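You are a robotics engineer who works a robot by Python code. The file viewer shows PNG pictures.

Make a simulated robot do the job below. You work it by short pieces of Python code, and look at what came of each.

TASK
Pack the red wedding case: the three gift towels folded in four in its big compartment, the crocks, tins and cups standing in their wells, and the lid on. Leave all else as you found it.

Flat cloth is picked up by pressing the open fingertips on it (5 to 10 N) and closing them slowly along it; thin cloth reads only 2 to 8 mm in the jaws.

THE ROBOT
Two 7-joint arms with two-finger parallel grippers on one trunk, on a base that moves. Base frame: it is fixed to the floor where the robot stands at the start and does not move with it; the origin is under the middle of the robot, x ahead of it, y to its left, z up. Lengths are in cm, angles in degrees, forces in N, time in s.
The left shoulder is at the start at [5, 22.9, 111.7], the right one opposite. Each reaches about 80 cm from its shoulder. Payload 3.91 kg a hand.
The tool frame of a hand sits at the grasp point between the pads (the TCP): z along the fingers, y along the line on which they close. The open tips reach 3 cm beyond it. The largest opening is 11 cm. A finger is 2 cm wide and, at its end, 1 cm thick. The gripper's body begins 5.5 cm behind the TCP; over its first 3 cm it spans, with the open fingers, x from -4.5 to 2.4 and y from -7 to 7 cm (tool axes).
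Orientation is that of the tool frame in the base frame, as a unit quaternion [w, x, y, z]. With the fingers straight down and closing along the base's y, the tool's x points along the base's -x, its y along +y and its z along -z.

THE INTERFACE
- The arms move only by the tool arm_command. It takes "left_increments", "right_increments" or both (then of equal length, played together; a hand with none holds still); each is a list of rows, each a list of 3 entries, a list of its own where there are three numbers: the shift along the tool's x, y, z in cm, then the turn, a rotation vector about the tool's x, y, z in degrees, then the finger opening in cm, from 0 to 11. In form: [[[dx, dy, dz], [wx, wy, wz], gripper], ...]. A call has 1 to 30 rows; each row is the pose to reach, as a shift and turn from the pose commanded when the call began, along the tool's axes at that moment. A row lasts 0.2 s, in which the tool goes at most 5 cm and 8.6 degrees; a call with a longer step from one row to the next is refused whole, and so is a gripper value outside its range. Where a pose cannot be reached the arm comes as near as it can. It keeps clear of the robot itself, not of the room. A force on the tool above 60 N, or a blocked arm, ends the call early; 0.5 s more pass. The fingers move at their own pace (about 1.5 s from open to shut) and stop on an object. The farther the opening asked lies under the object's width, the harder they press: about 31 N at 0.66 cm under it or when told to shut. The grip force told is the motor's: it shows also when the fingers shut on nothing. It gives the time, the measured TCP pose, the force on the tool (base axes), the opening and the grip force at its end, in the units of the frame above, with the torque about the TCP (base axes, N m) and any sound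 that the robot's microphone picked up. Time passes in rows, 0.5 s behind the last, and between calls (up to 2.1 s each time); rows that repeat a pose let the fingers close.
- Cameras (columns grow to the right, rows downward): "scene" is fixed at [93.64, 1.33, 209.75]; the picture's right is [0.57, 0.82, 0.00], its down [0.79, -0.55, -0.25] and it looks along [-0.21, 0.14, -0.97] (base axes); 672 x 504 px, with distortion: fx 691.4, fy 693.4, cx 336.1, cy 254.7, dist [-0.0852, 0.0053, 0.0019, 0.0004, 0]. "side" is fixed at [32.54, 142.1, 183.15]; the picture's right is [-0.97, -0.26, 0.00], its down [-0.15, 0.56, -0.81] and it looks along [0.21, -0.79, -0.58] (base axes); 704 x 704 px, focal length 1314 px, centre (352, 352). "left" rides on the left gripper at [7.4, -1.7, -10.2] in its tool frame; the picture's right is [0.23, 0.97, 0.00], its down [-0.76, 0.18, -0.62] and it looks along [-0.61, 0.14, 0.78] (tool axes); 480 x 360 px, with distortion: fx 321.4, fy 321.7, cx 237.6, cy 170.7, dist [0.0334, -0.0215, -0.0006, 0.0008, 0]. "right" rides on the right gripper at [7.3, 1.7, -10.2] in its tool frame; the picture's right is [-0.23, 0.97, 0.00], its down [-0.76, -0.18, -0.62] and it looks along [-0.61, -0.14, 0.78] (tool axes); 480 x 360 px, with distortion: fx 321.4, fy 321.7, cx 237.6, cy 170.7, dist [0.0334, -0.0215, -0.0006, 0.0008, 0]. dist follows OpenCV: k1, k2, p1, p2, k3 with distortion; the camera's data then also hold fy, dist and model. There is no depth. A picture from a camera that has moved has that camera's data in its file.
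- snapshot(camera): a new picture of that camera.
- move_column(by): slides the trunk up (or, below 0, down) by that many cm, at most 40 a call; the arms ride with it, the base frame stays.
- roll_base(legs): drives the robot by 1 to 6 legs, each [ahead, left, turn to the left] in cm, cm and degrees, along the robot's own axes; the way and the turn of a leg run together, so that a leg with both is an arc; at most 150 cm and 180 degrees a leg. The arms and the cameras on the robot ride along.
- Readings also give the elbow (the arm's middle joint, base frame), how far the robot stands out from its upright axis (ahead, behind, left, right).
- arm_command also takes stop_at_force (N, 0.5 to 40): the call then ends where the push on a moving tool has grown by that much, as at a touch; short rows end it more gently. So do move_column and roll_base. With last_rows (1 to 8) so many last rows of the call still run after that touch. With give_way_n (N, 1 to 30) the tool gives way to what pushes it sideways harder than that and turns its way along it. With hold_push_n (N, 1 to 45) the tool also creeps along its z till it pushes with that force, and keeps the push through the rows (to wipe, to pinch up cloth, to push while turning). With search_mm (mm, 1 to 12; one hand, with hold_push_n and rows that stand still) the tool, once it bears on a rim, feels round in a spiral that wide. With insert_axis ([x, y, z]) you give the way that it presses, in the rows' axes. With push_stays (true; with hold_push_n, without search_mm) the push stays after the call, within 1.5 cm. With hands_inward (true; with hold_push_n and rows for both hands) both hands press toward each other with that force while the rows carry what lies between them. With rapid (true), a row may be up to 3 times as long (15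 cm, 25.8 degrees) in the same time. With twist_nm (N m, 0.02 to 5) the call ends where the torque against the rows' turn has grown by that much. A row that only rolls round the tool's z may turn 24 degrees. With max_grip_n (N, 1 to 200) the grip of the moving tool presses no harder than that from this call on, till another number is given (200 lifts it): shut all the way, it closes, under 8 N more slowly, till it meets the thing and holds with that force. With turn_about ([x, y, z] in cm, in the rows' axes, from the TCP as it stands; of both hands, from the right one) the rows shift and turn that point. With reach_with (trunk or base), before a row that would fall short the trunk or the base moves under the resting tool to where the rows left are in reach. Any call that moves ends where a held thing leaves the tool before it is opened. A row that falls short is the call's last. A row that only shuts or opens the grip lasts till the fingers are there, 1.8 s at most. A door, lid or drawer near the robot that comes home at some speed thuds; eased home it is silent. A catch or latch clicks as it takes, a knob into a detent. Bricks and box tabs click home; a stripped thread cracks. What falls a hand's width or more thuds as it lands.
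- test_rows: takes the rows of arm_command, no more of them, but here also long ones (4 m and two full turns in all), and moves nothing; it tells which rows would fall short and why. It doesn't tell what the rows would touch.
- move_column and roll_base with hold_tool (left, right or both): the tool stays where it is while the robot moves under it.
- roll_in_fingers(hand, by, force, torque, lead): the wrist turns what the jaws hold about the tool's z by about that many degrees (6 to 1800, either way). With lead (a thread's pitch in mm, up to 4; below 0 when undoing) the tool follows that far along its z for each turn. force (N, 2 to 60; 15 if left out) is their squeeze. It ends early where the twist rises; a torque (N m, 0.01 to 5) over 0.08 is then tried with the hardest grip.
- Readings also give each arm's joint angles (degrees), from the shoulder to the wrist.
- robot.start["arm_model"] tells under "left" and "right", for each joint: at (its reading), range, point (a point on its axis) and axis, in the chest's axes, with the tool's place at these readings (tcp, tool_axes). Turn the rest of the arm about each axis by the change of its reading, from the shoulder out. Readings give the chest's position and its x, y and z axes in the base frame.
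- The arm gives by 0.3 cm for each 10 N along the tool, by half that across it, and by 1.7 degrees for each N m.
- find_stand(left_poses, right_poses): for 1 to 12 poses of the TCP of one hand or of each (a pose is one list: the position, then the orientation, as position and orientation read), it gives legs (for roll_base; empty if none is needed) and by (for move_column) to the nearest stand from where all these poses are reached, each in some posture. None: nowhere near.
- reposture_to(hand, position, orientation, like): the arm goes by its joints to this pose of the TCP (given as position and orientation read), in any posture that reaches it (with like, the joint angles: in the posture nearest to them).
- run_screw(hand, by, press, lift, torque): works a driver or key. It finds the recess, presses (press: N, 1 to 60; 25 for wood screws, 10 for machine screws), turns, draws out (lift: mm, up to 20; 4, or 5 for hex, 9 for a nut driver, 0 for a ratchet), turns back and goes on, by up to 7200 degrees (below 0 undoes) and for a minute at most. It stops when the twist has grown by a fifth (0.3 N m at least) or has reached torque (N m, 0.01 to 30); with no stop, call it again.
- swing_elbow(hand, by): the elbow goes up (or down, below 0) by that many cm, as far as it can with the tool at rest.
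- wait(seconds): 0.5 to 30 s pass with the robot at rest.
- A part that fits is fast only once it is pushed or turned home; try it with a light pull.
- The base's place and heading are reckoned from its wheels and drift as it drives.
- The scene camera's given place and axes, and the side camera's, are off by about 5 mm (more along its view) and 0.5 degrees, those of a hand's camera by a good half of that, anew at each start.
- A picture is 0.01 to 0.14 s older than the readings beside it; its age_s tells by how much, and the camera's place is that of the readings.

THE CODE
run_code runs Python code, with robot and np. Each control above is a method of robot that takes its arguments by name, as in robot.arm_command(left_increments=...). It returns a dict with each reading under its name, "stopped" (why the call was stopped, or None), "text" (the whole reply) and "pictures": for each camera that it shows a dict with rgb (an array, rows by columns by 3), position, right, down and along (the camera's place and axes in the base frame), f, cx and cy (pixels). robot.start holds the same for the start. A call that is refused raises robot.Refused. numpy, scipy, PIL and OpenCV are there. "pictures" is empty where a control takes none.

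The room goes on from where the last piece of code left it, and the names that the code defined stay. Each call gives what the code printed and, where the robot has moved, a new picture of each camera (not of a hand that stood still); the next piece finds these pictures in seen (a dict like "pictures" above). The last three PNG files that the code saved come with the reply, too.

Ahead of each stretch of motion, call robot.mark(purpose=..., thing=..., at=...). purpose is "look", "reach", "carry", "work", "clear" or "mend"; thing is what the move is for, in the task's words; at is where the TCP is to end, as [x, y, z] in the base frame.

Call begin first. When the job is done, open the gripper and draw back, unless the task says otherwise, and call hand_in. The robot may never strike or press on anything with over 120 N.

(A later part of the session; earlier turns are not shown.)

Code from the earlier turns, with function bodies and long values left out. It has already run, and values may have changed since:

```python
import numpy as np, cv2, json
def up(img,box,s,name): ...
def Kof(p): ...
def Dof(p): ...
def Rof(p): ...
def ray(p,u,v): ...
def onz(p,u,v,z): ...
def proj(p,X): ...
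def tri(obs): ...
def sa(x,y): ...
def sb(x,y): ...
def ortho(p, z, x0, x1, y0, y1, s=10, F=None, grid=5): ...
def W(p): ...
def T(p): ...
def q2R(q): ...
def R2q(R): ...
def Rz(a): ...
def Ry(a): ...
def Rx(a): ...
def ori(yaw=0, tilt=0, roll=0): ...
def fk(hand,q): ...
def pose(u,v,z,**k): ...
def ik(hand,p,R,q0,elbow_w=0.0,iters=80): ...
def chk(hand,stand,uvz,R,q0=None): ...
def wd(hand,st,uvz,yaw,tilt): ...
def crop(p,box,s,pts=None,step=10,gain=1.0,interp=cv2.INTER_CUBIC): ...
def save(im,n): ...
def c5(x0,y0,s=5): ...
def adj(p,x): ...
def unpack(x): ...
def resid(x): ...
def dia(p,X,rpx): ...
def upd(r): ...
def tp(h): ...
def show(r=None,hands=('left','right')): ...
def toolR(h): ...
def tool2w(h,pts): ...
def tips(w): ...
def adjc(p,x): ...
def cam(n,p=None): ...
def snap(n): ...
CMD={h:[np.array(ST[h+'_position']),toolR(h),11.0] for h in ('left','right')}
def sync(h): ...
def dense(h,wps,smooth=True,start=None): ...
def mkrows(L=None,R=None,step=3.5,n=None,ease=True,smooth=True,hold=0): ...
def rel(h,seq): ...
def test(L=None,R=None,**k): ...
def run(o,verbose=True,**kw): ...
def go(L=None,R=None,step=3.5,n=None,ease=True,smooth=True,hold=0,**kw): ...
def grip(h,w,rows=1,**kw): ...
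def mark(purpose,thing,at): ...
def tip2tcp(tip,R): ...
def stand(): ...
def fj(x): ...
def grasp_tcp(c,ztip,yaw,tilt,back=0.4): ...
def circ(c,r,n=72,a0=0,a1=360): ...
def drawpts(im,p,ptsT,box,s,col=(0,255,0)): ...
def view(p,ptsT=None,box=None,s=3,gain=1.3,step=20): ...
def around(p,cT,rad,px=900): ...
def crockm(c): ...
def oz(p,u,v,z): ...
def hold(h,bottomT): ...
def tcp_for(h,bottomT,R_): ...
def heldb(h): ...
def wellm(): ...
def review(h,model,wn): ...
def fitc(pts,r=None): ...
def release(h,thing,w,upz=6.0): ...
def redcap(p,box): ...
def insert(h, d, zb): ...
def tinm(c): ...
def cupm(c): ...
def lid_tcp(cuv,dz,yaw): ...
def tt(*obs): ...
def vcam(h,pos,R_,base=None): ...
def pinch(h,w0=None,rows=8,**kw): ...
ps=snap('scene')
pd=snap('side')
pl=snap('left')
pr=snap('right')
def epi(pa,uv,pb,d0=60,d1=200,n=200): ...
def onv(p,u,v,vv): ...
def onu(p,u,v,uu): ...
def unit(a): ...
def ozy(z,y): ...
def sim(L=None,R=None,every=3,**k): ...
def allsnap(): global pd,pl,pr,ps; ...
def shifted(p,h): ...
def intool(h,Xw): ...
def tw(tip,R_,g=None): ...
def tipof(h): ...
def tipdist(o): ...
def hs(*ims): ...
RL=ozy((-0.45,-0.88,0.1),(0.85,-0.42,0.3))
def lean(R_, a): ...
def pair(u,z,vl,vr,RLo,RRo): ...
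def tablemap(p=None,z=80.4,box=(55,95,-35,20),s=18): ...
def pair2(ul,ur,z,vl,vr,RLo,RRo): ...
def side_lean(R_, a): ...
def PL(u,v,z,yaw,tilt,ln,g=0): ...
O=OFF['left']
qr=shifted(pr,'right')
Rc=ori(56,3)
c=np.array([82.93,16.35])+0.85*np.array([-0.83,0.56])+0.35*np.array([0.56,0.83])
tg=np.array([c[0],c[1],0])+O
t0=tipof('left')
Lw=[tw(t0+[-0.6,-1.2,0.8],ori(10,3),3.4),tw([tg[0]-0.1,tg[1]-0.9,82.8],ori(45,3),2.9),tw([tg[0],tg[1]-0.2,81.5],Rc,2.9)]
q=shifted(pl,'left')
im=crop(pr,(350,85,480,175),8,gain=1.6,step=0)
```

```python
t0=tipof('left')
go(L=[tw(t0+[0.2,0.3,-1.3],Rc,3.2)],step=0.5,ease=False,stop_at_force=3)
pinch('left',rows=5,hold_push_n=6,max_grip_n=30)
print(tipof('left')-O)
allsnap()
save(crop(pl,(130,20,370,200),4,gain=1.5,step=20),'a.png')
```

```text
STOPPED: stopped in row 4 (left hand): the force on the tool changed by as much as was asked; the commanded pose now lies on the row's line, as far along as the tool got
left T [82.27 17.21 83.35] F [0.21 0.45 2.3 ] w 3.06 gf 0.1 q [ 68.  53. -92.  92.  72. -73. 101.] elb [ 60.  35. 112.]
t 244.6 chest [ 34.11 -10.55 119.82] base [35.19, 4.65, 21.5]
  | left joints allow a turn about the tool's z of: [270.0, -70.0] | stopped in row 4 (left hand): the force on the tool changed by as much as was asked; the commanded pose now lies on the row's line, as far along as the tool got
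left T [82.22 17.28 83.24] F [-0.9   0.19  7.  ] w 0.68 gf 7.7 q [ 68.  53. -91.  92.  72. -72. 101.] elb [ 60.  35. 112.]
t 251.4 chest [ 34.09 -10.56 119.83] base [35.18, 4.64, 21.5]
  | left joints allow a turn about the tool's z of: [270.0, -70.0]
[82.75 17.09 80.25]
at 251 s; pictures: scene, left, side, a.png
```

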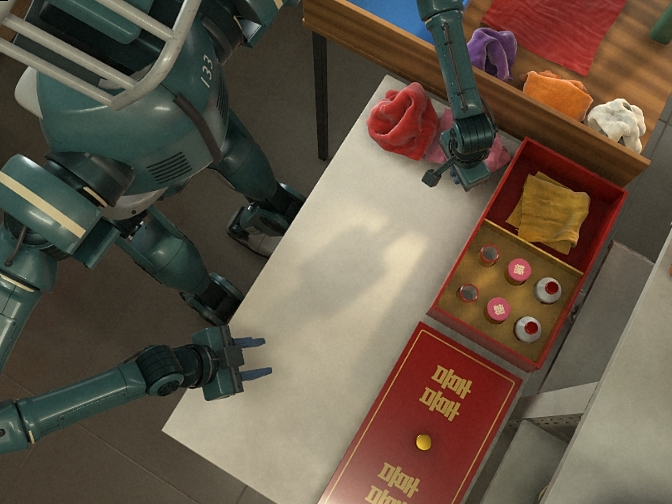

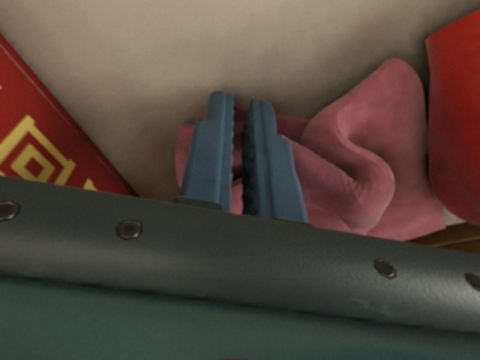

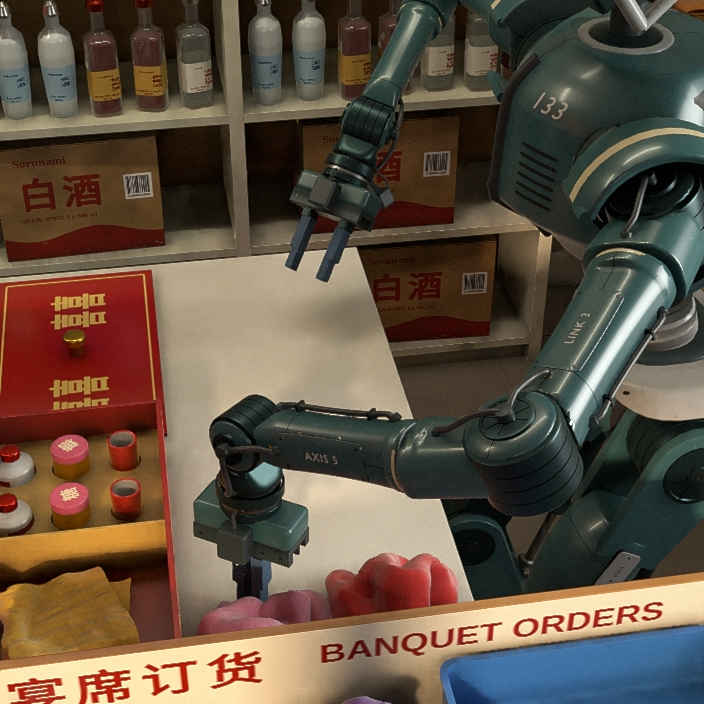

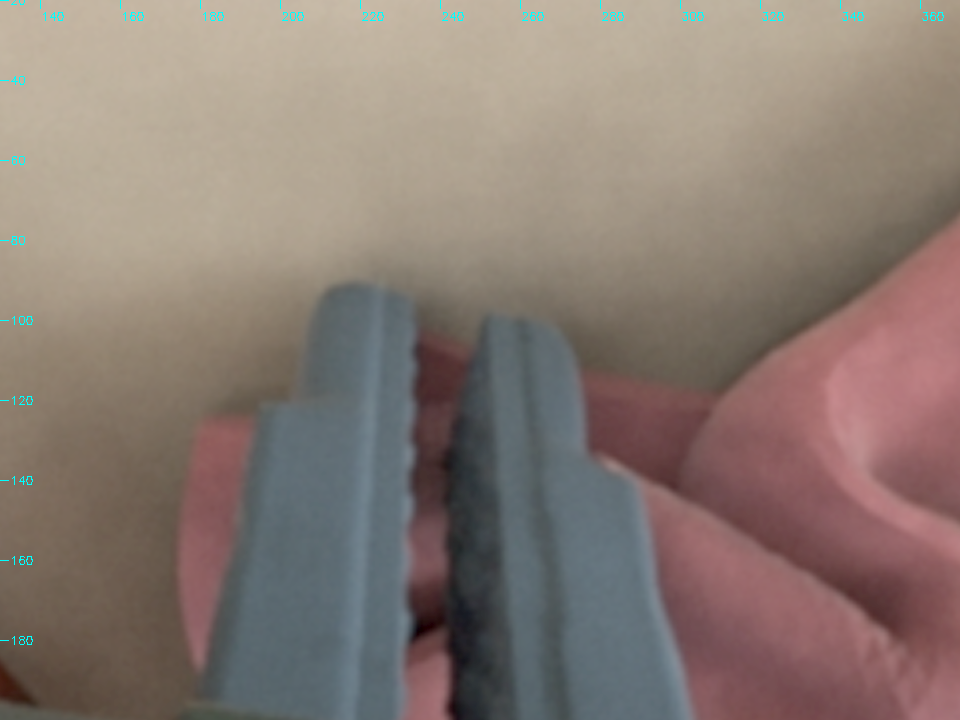

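```python
q=shifted(pl,'left')
for nm,x,y,z in [('tube end',395,58,81),('S1',325,115,83),('S2',365,150,84),('S3',385,185,84.5),('S4',360,222,85)]:
    print(nm,oz(q,x,y,z))
t0=tipof('left')
Lw=[tw(t0+[0,-0.2,2.0],Rc,2.5),tw(t0+[-1.5,0.3,5.5],ori(60,4),4.4),tw(np.array([78.6,19.5,87.0])+O,ori(66,5),4.6)]
mark('mend','pink towel',Lw[-1][0])
go(L=Lw,step=2.2,max_grip_n=200)
allsnap()
save(crop(pl,(100,0,400,220),4,gain=1.5,step=20),'a.png')
im=crop(pr,(350,85,480,175),8,gain=1.6,step=0)
save(np.ascontiguousarray(im[::-1,::-1]),'b.png')
save(crop(pd,(180,535,400,650),5.5,gain=1.3,step=20),'c.png')
```

```text
tube end [76.06 16.46 81.  ]
S1 [79.1  16.63 83.  ]
S2 [78.11 17.89 84.  ]
S3 [77.7  19.37 84.5 ]
S4 [78.87 20.57 85.  ]
left T [78.01 19.58 89.81] F [-0.22 -0.01 -0.2 ] w 4.42 gf 0.1 q [ 71.  64. -88. 108.  73. -81. 114.] elb [ 56.  38. 115.]
t 252.9 chest [ 34.14 -10.54 119.82] base [35.19, 4.64, 21.5]
  | left joints allow a turn about the tool's z of: [280.0, -60.0]
at 253 s; pictures: scene, left, side, a.png, b.png, c.png
```

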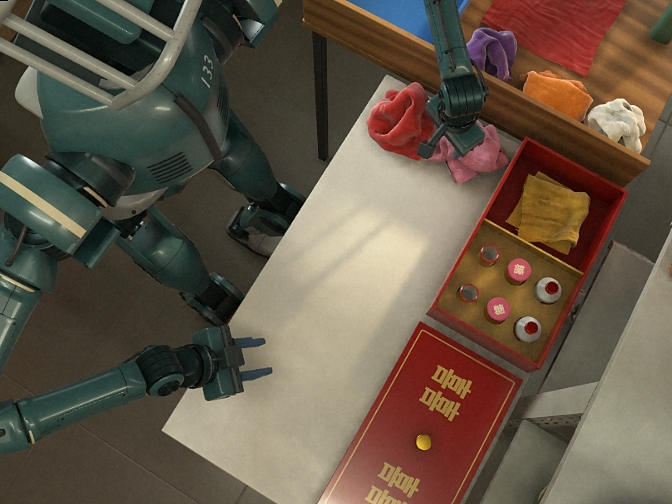

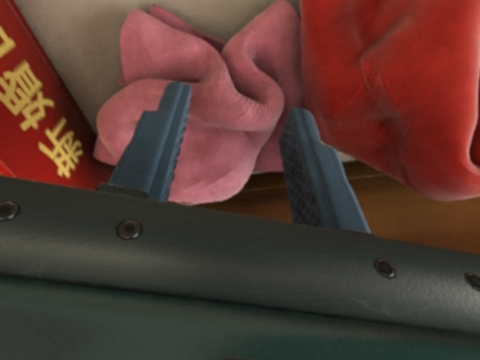

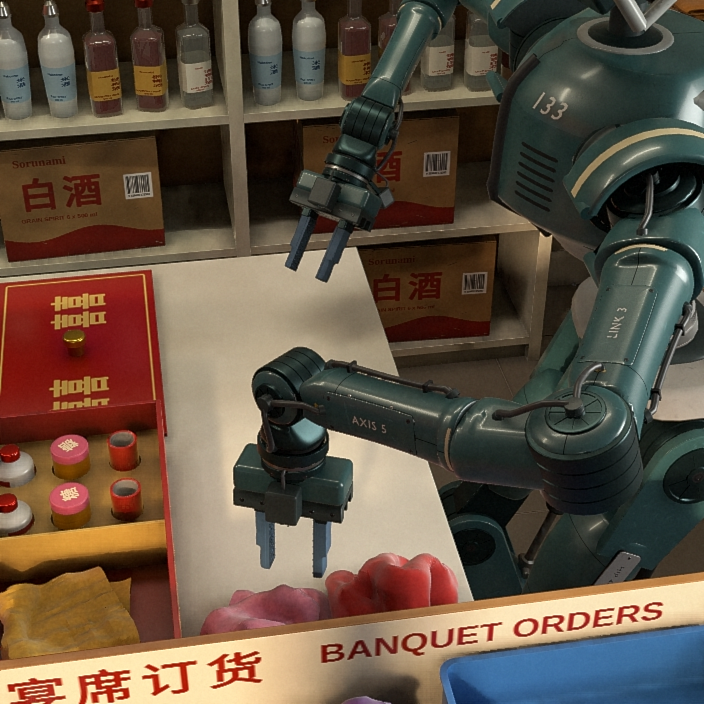

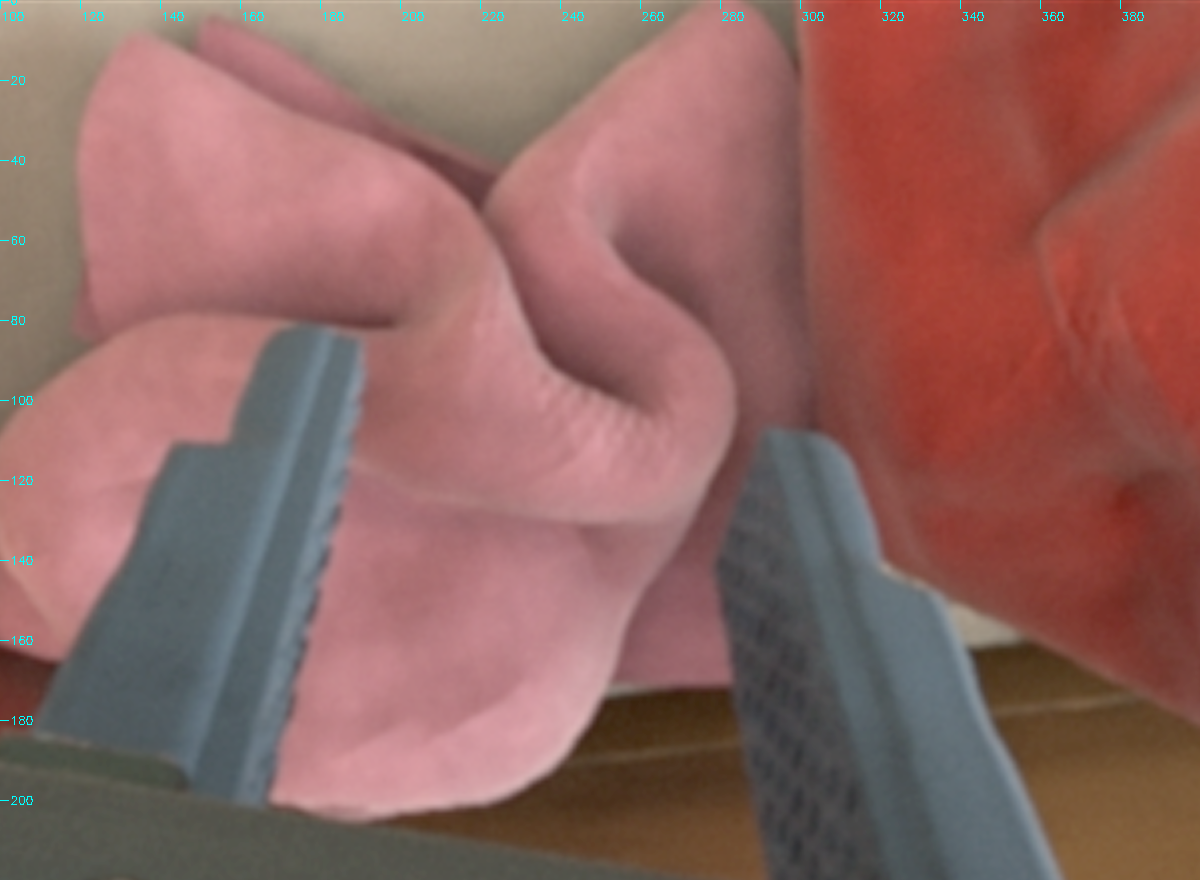

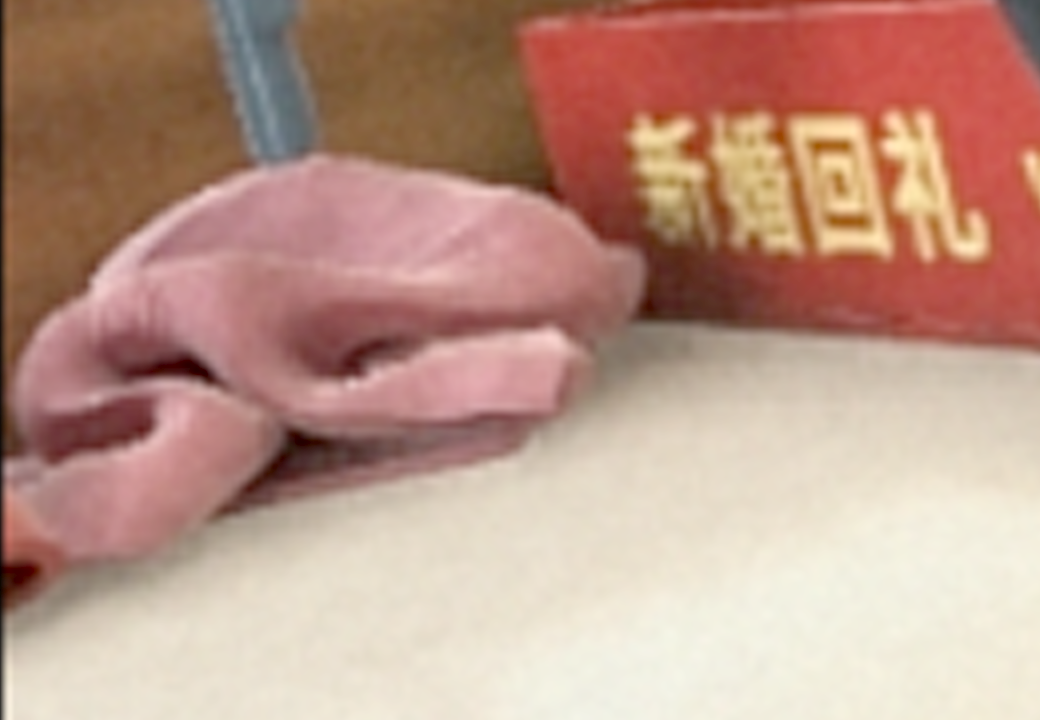

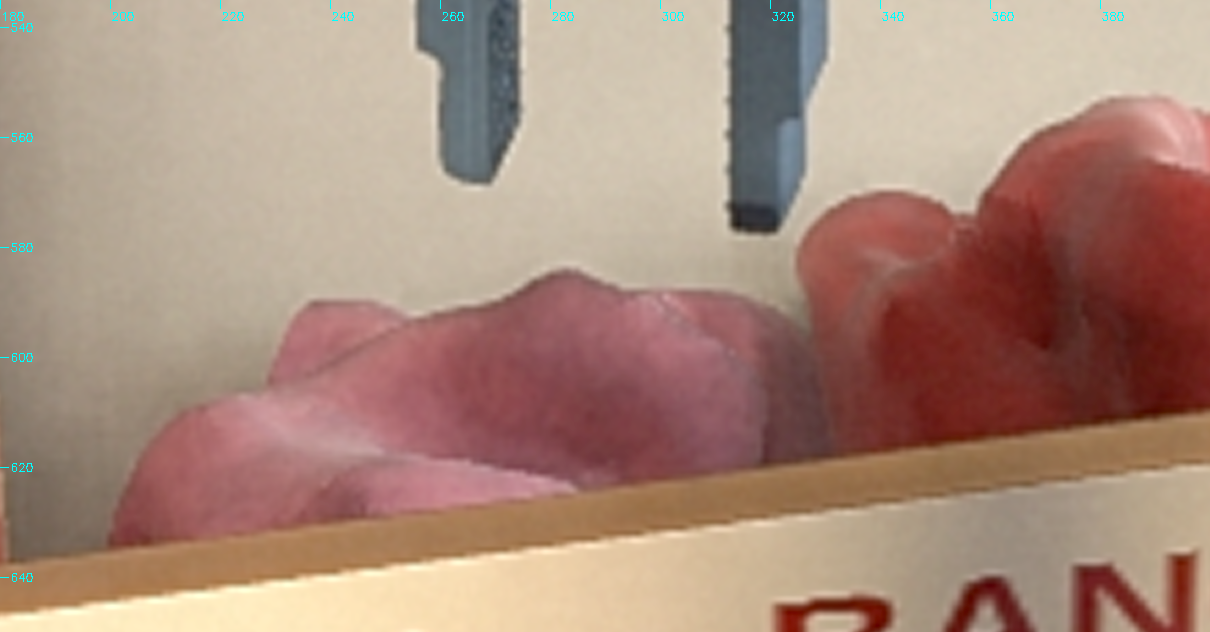

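```python
q=shifted(pl,'left');qr=shifted(pr,'right')
print(oz(q,255,112,83.6),oz(q,280,100,83),oz(q,222,80,83.3), tt((q,250,110),(qr,480-110/8,175-300/8)))
Rc=ori(66,5)
tg=np.array([78.9,20.6,82.0])+O
mark('reach','pink towel',tip2tcp(tg,Rc))
go(L=[tw(tg+[0,-0.2,2.5],Rc,4.6),tw(tg,Rc,4.6)],step=2)
def shut(h,**kw):
    p,R_,w0=CMD[h]
    return run({h:[(p,R_,float(w)) for w in np.linspace(w0,1.4,4)[1:]]+[(p,R_,0.0)]*2},**kw)
shut('left')
allsnap()
save(crop(pl,(100,0,400,220),4,gain=1.5,step=20),'a.png')
```

```text
[77.94 21.56 83.6 ] [76.44 21.41 83.  ] [79.43 19.41 83.3 ] (array([78.3 , 21.07, 84.  ]), [0.14, 0.14])
left T [78.38 20.63 84.88] F [-0.21 -0.45  2.1 ] w 4.42 gf 0.3 q [ 68.  62. -92. 102.  70. -74. 112.] elb [ 56.  38. 114.]
t 254.2 chest [ 34.09 -10.54 119.71] base [35.18, 4.64, 21.5]
  | left joints allow a turn about the tool's z of: [280.0, -60.0]
left T [78.39 20.68 84.84] F [ 0.28 -0.35  1.2 ] w 0.86 gf 30.4 q [ 68.  62. -91. 102.  70. -74. 112.] elb [ 57.  38. 114.]
t 256.2 chest [ 34.12 -10.54 119.71] base [35.18, 4.64, 21.5]
  | left joints allow a turn about the tool's z of: [280.0, -60.0]
at 256 s; pictures: scene, left, side, a.png
```

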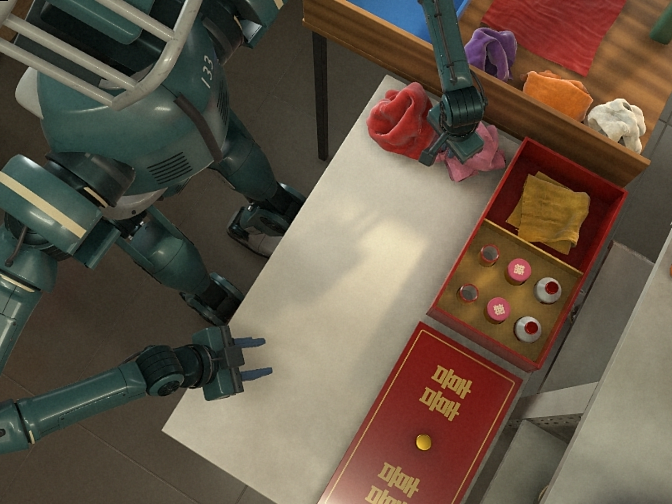

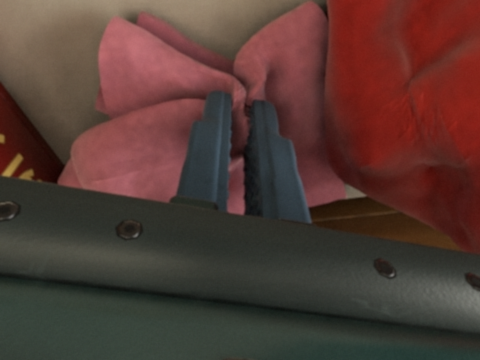

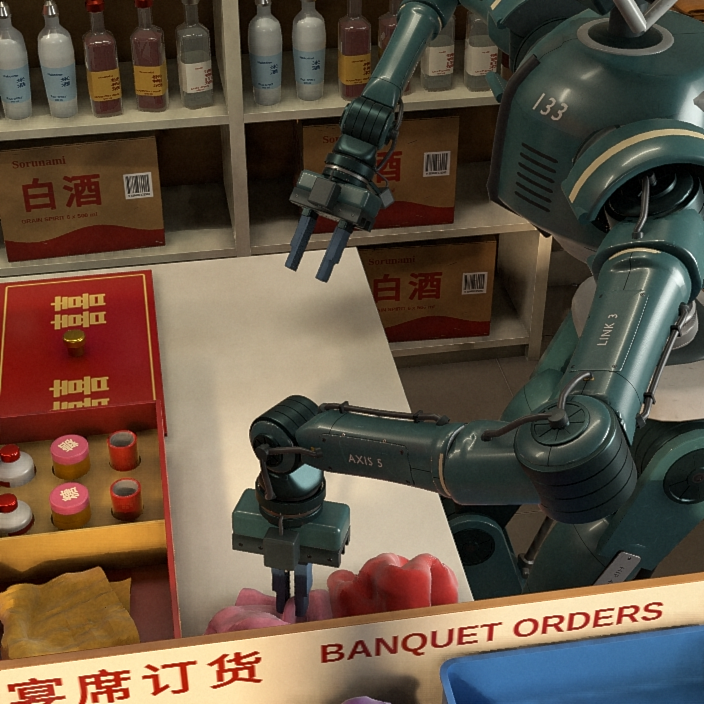

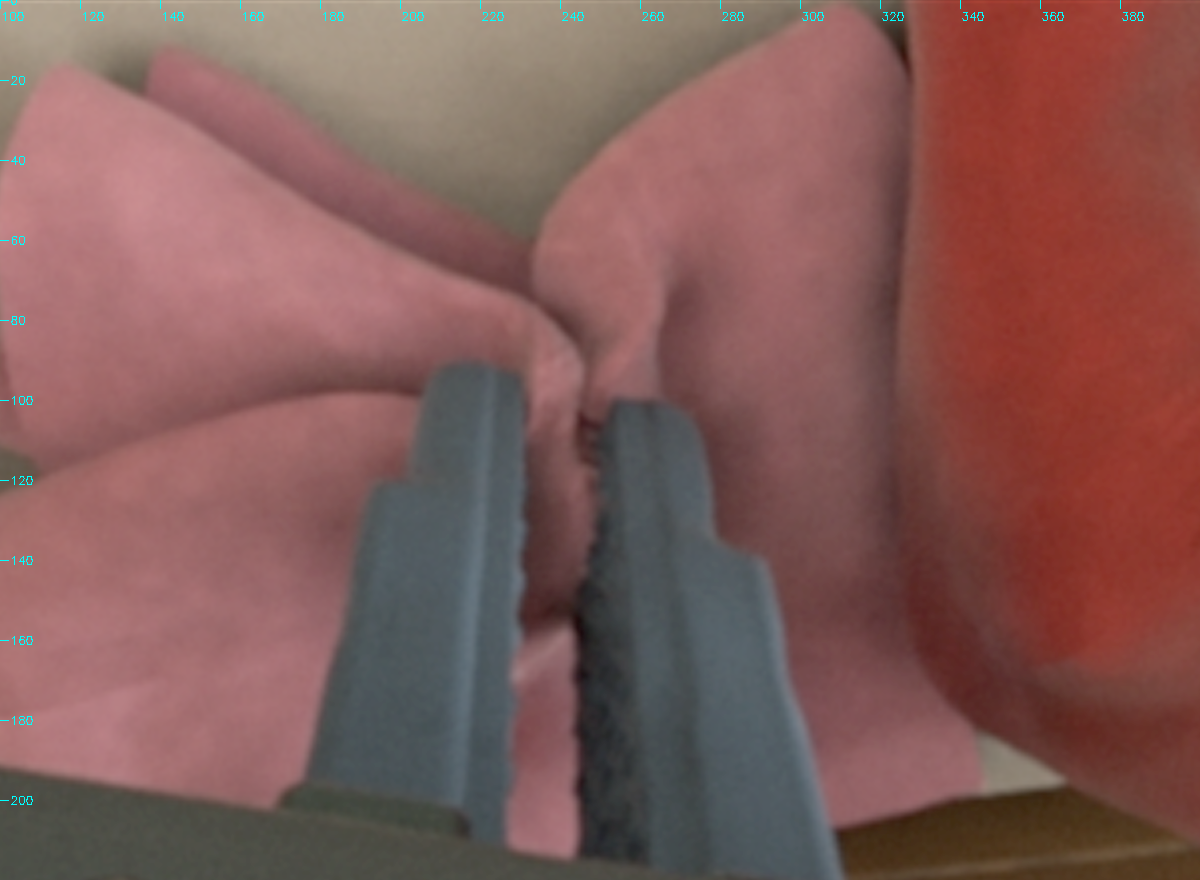

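```python
print(T(RL[:,2]),T(RL[:,1]))
t0=tipof('left')
Lw=[tw(t0+[0.5,-2,7],ori(62,5),0),tw((78,9,102),ori(35,10),0),tw((74,-4,116),side_lean(ori(0,15),30),0)]
Rw=[((70,-36,95),ori(25,28),4.0),((72,-38,101),ori(-20,0),4.0),((75,-35,103),ori(-90,-88),4.0)]
sim(L=Lw,R=Rw,every=6)
test(L=Lw,R=Rw)
```

```text
[-0.45 -0.89  0.1 ] [ 0.86 -0.41  0.3 ]
l 5 [79. 17. 95.] q [ 87.  62. -97. 111.  79. -83. 109.] el [ 58.  38. 119.] wr [ 78.  15. 114.] 0.0 0.0
l 11 [ 78.   8. 105.] q [ 110.   50. -105.  117.   91.  -86.  103.] el [ 62.  34. 126.] wr [ 75.   7. 124.] 0.0 0.0
l 17 [ 76.   3. 112.] q [115.  50. -97. 120.  99. -81.  96.] el [ 61.  34. 128.] wr [ 72.   6. 130.] 0.0 0.0
l 23 [ 74.  -1. 117.] q [115.  51. -89. 122. 104. -74.  88.] el [ 60.  34. 129.] wr [ 69.   6. 134.] 0.0 0.0
l 27 [ 73.  -3. 119.] q [111.  53. -83. 124. 105. -70.  82.] el [ 60.  35. 127.] wr [ 68.   7. 134.] 0.0 0.0
r 5 [ 71. -37.  97.] q [  88.   74. -100.  135. -114.   66. -131.] el [ 47. -63. 119.] wr [ 64. -39. 114.] 0.0 0.1
r 11 [ 72. -38. 101.] q [ 100.   62. -101.  119.  -86.   85. -107.] el [ 53. -61. 122.] wr [ 72. -38. 120.] 0.0 0.0
r 17 [ 73. -38. 102.] q [  91.   66.  -96.   99.  -53.   82. -111.] el [ 51. -62. 120.] wr [ 78. -48. 117.] 0.0 0.0
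r 23 [ 74. -36. 103.] q [  70.   68.  -83.   90.  -25.   77. -108.] el [ 49. -62. 115.] wr [ 78. -54. 109.] 0.0 0.0
r 27 [ 75. -35. 103.] q [  55.   69.  -74.   92.   -9.   69. -107.] el [ 48. -62. 113.] wr [ 75. -54. 104.] 0.0 0.0
test 28 rows: every row is in reach
at 256 s; pictures: scene, side
```

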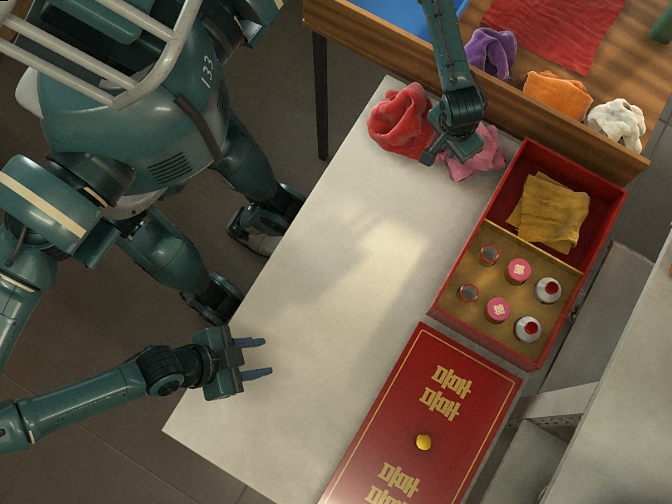

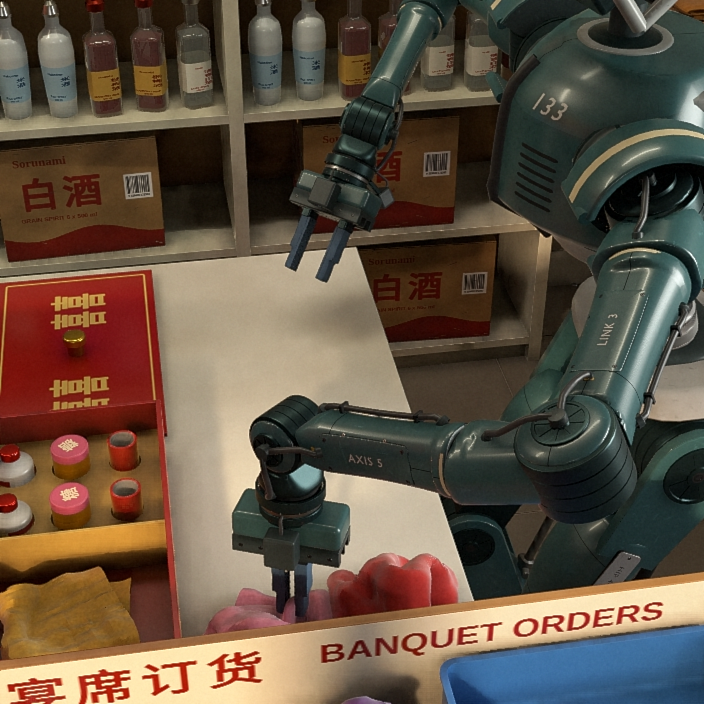

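```python
Lw=[tw(t0+[0.5,-2,7],ori(62,5),0),tw((79,9,103),ori(40,10),0),tw((77,-4,119),side_lean(ori(10,18),28),0)]
Rw=[((70,-36,95),ori(25,28),4.0),((72,-38,101),ori(-20,0),4.0),((76,-33,100),ori(-90,-95),4.0)]
test(L=Lw,R=Rw)
mark('carry','pink towel',Lw[-1][0])
go(L=Lw,R=Rw,step=3.2)
allsnap()
save(crop(pd,(160,120,380,440),3,gain=1.3,step=20),'a.png')
save(np.ascontiguousarray(crop(pr,(60,0,420,240),3.5,gain=1.4,step=20)),'b.png')
```

```text
test 29 rows: every row is in reach
left T [ 76.25  -2.84 121.41] F [ 0.27 -0.12 -0.6 ] w 0.79 gf 27.5 q [ 98.  43. -63. 115.  97. -89.  93.] elb [ 65.  31. 124.]
right T [ 76.01 -33.06  99.95] F [-1.97 -1.19 -4.  ] w 4.07 gf 0.1 q [  65.   62.  -96.   86.    6.   71. -121.] elb [ 51. -61. 113.]
t 263.5 chest [ 34.13 -10.53 119.91] base [35.18, 4.65, 21.5]
  | left joints allow a turn about the tool's z of: [260.0, -80.0] | right joints allow a turn about the tool's z of: [310.0, -60.0]
at 264 s; pictures: scene, right, left, side, a.png, b.png
```

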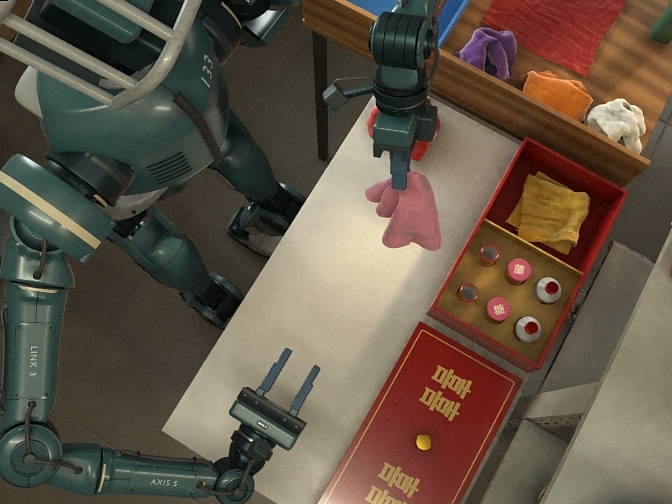

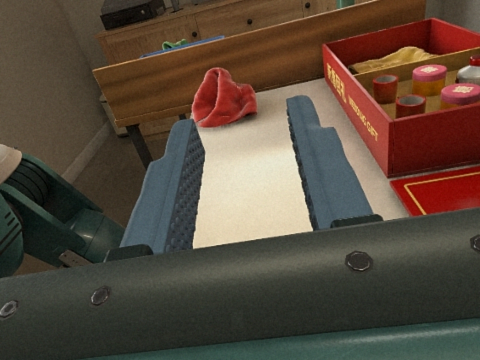

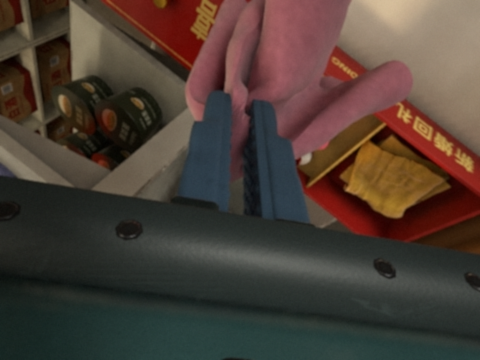

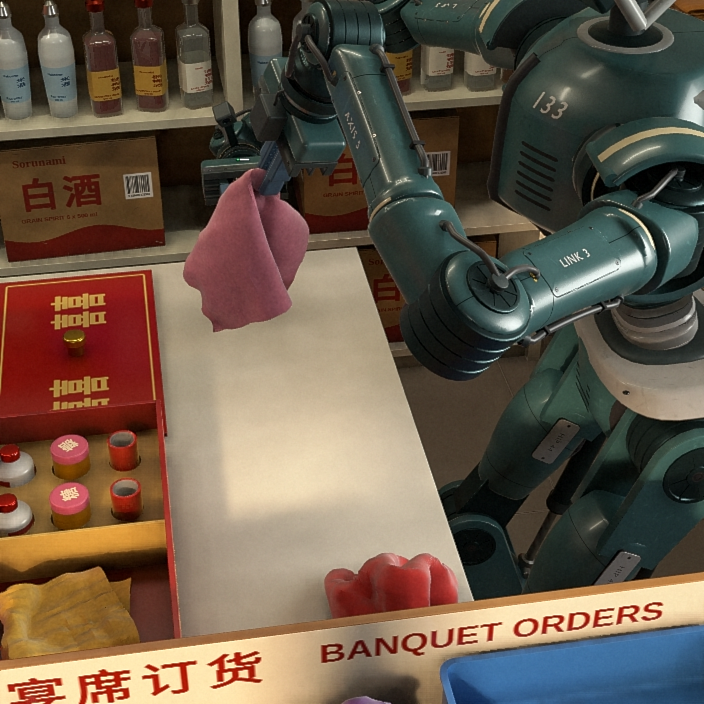

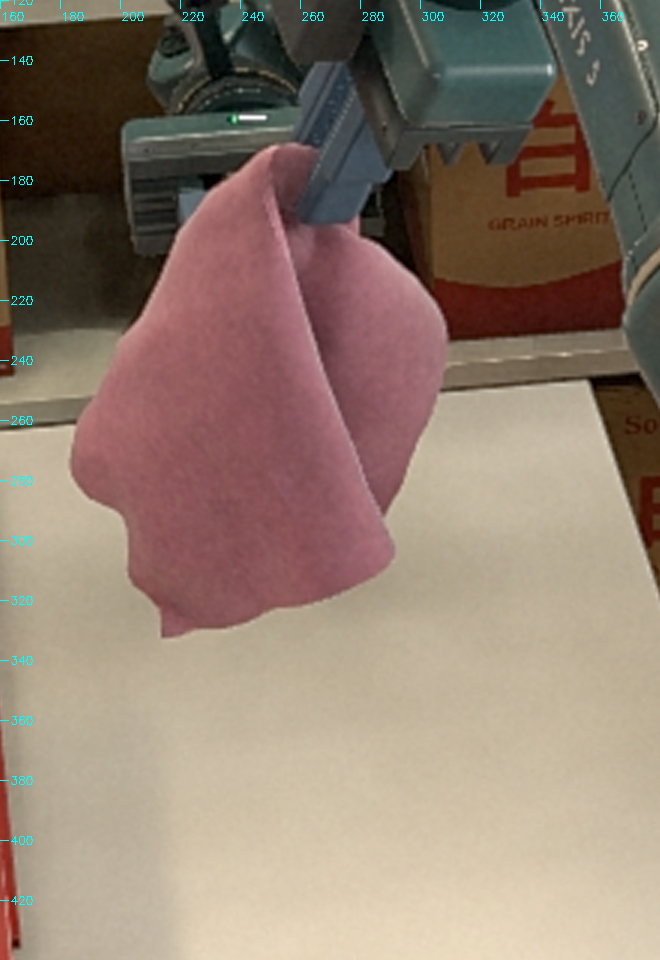

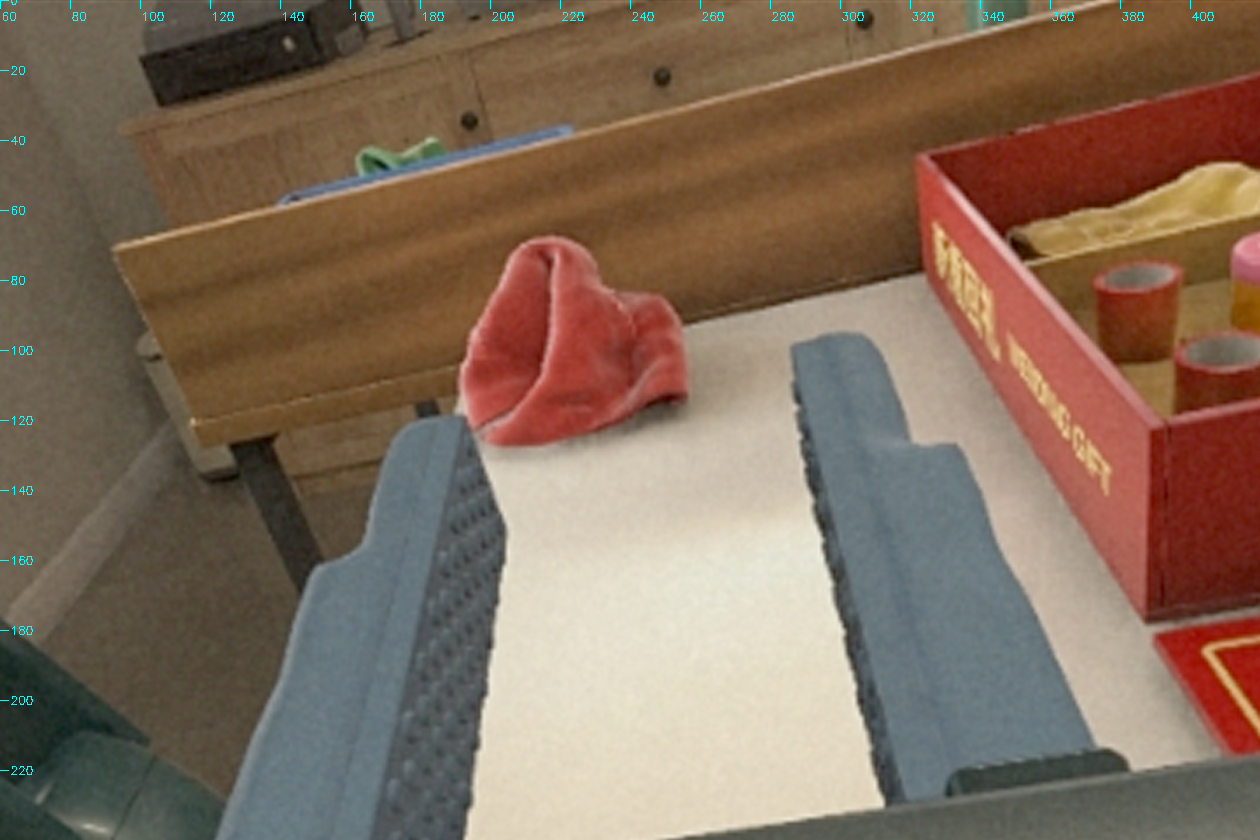

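```python
allsnap()
save(crop(ps,(350,155,460,265),8,gain=1.4,step=10),'a.png')
save(crop(pd,(170,160,320,345),5.5,gain=1.5,step=10),'b.png')
save(crop(pl,(160,0,430,200),4,gain=1.6,step=20),'c.png')
print(tipof('left')-O)
for z in (99,101,103,105,107): print(z,oz(pd,214,332,z),oz(pd,184,272,z),oz(pd,291,304,z))
```

```text
[ 77.58  -4.36 118.81]
99 [83.29 -6.92 99.  ] [ 85.77 -20.25  99.  ] [ 73.98 -11.12  99.  ]
101 [ 83.41  -4.   101.  ] [ 85.83 -17.02 101.  ] [ 74.32  -8.11 101.  ]
103 [ 83.54  -1.09 103.  ] [ 85.9  -13.79 103.  ] [ 74.67  -5.1  103.  ]
105 [ 83.67   1.82 105.  ] [ 85.97 -10.56 105.  ] [ 75.02  -2.09 105.  ]
107 [ 83.79   4.73 107.  ] [ 86.04  -7.33 107.  ] [ 75.37   0.93 107.  ]
at 264 s; pictures: a.png, b.png, c.png
```

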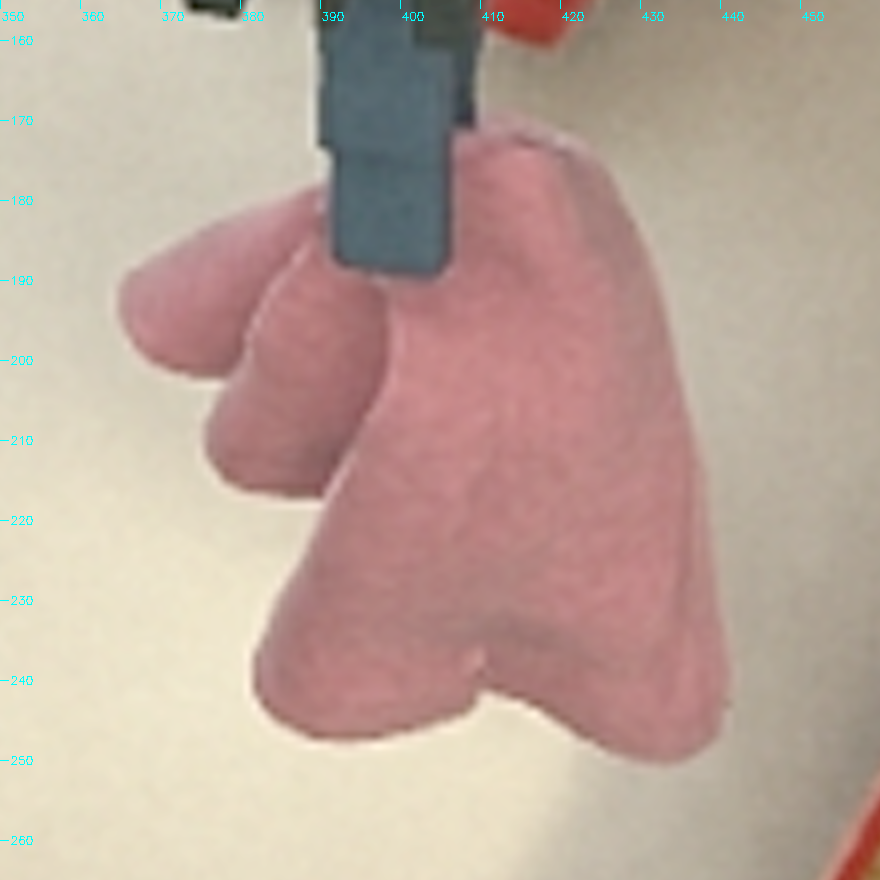

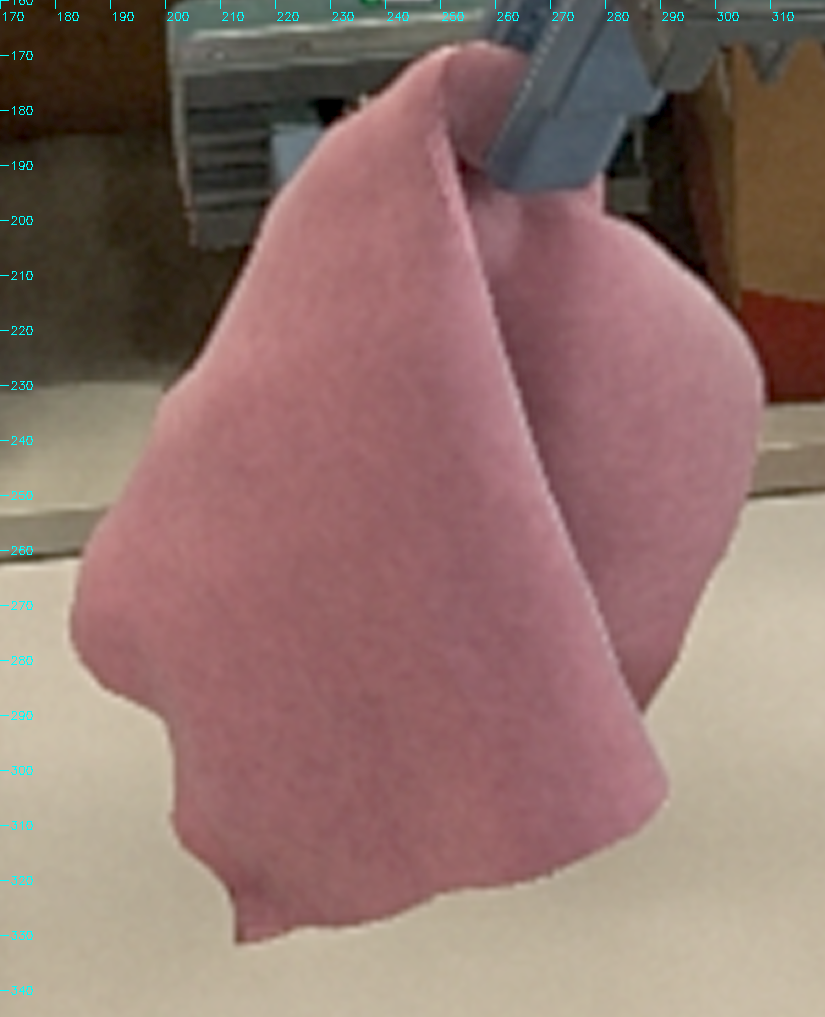

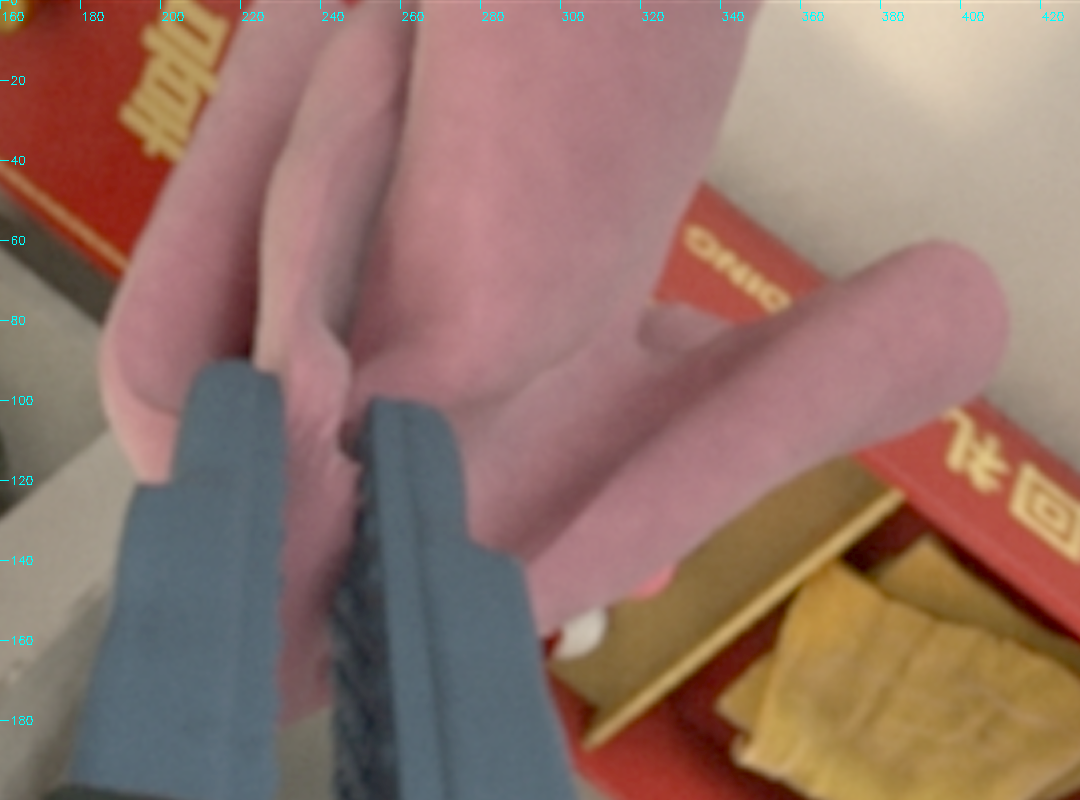

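```python
Rr=ori(-95,-122)
Rw=[((81,-20,99.5),Rr,3.6)]
sim(R=Rw,every=3);test(R=Rw)
mark('reach','pink towel',(83,-6,101))
go(R=Rw,step=3.2)
allsnap()
save(crop(pr,(60,0,420,260),3.5,gain=1.5,step=20),'a.png')
save(crop(pd,(160,160,330,345),4.5,gain=1.5,step=10),'b.png')
```

```text
r 2 [ 79. -25. 100.] q [  34.   42.  -54.   80.   -7.   69. -115.] el [ 52. -54. 101.] wr [ 78. -42.  93.] 0.0 0.0
r 4 [ 81. -20. 100.] q [  27.   25.  -39.   72.  -17.   72. -112.] el [ 52. -46.  95.] wr [ 80. -36.  89.] 0.0 0.0
test 5 rows: every row is in reach
right T [ 80.91 -20.05  99.36] F [-2.7  -0.86 -3.9 ] w 3.76 gf 0.0 q [  51.   36.  -86.   73.   24.   73. -137.] elb [ 58. -51. 104.]
t 265.6 chest [ 34.13 -10.55 119.87] base [35.18, 4.64, 21.5]
  | right joints allow a turn about the tool's z of: [330.0, -80.0]
at 266 s; pictures: scene, right, side, a.png, b.png
```

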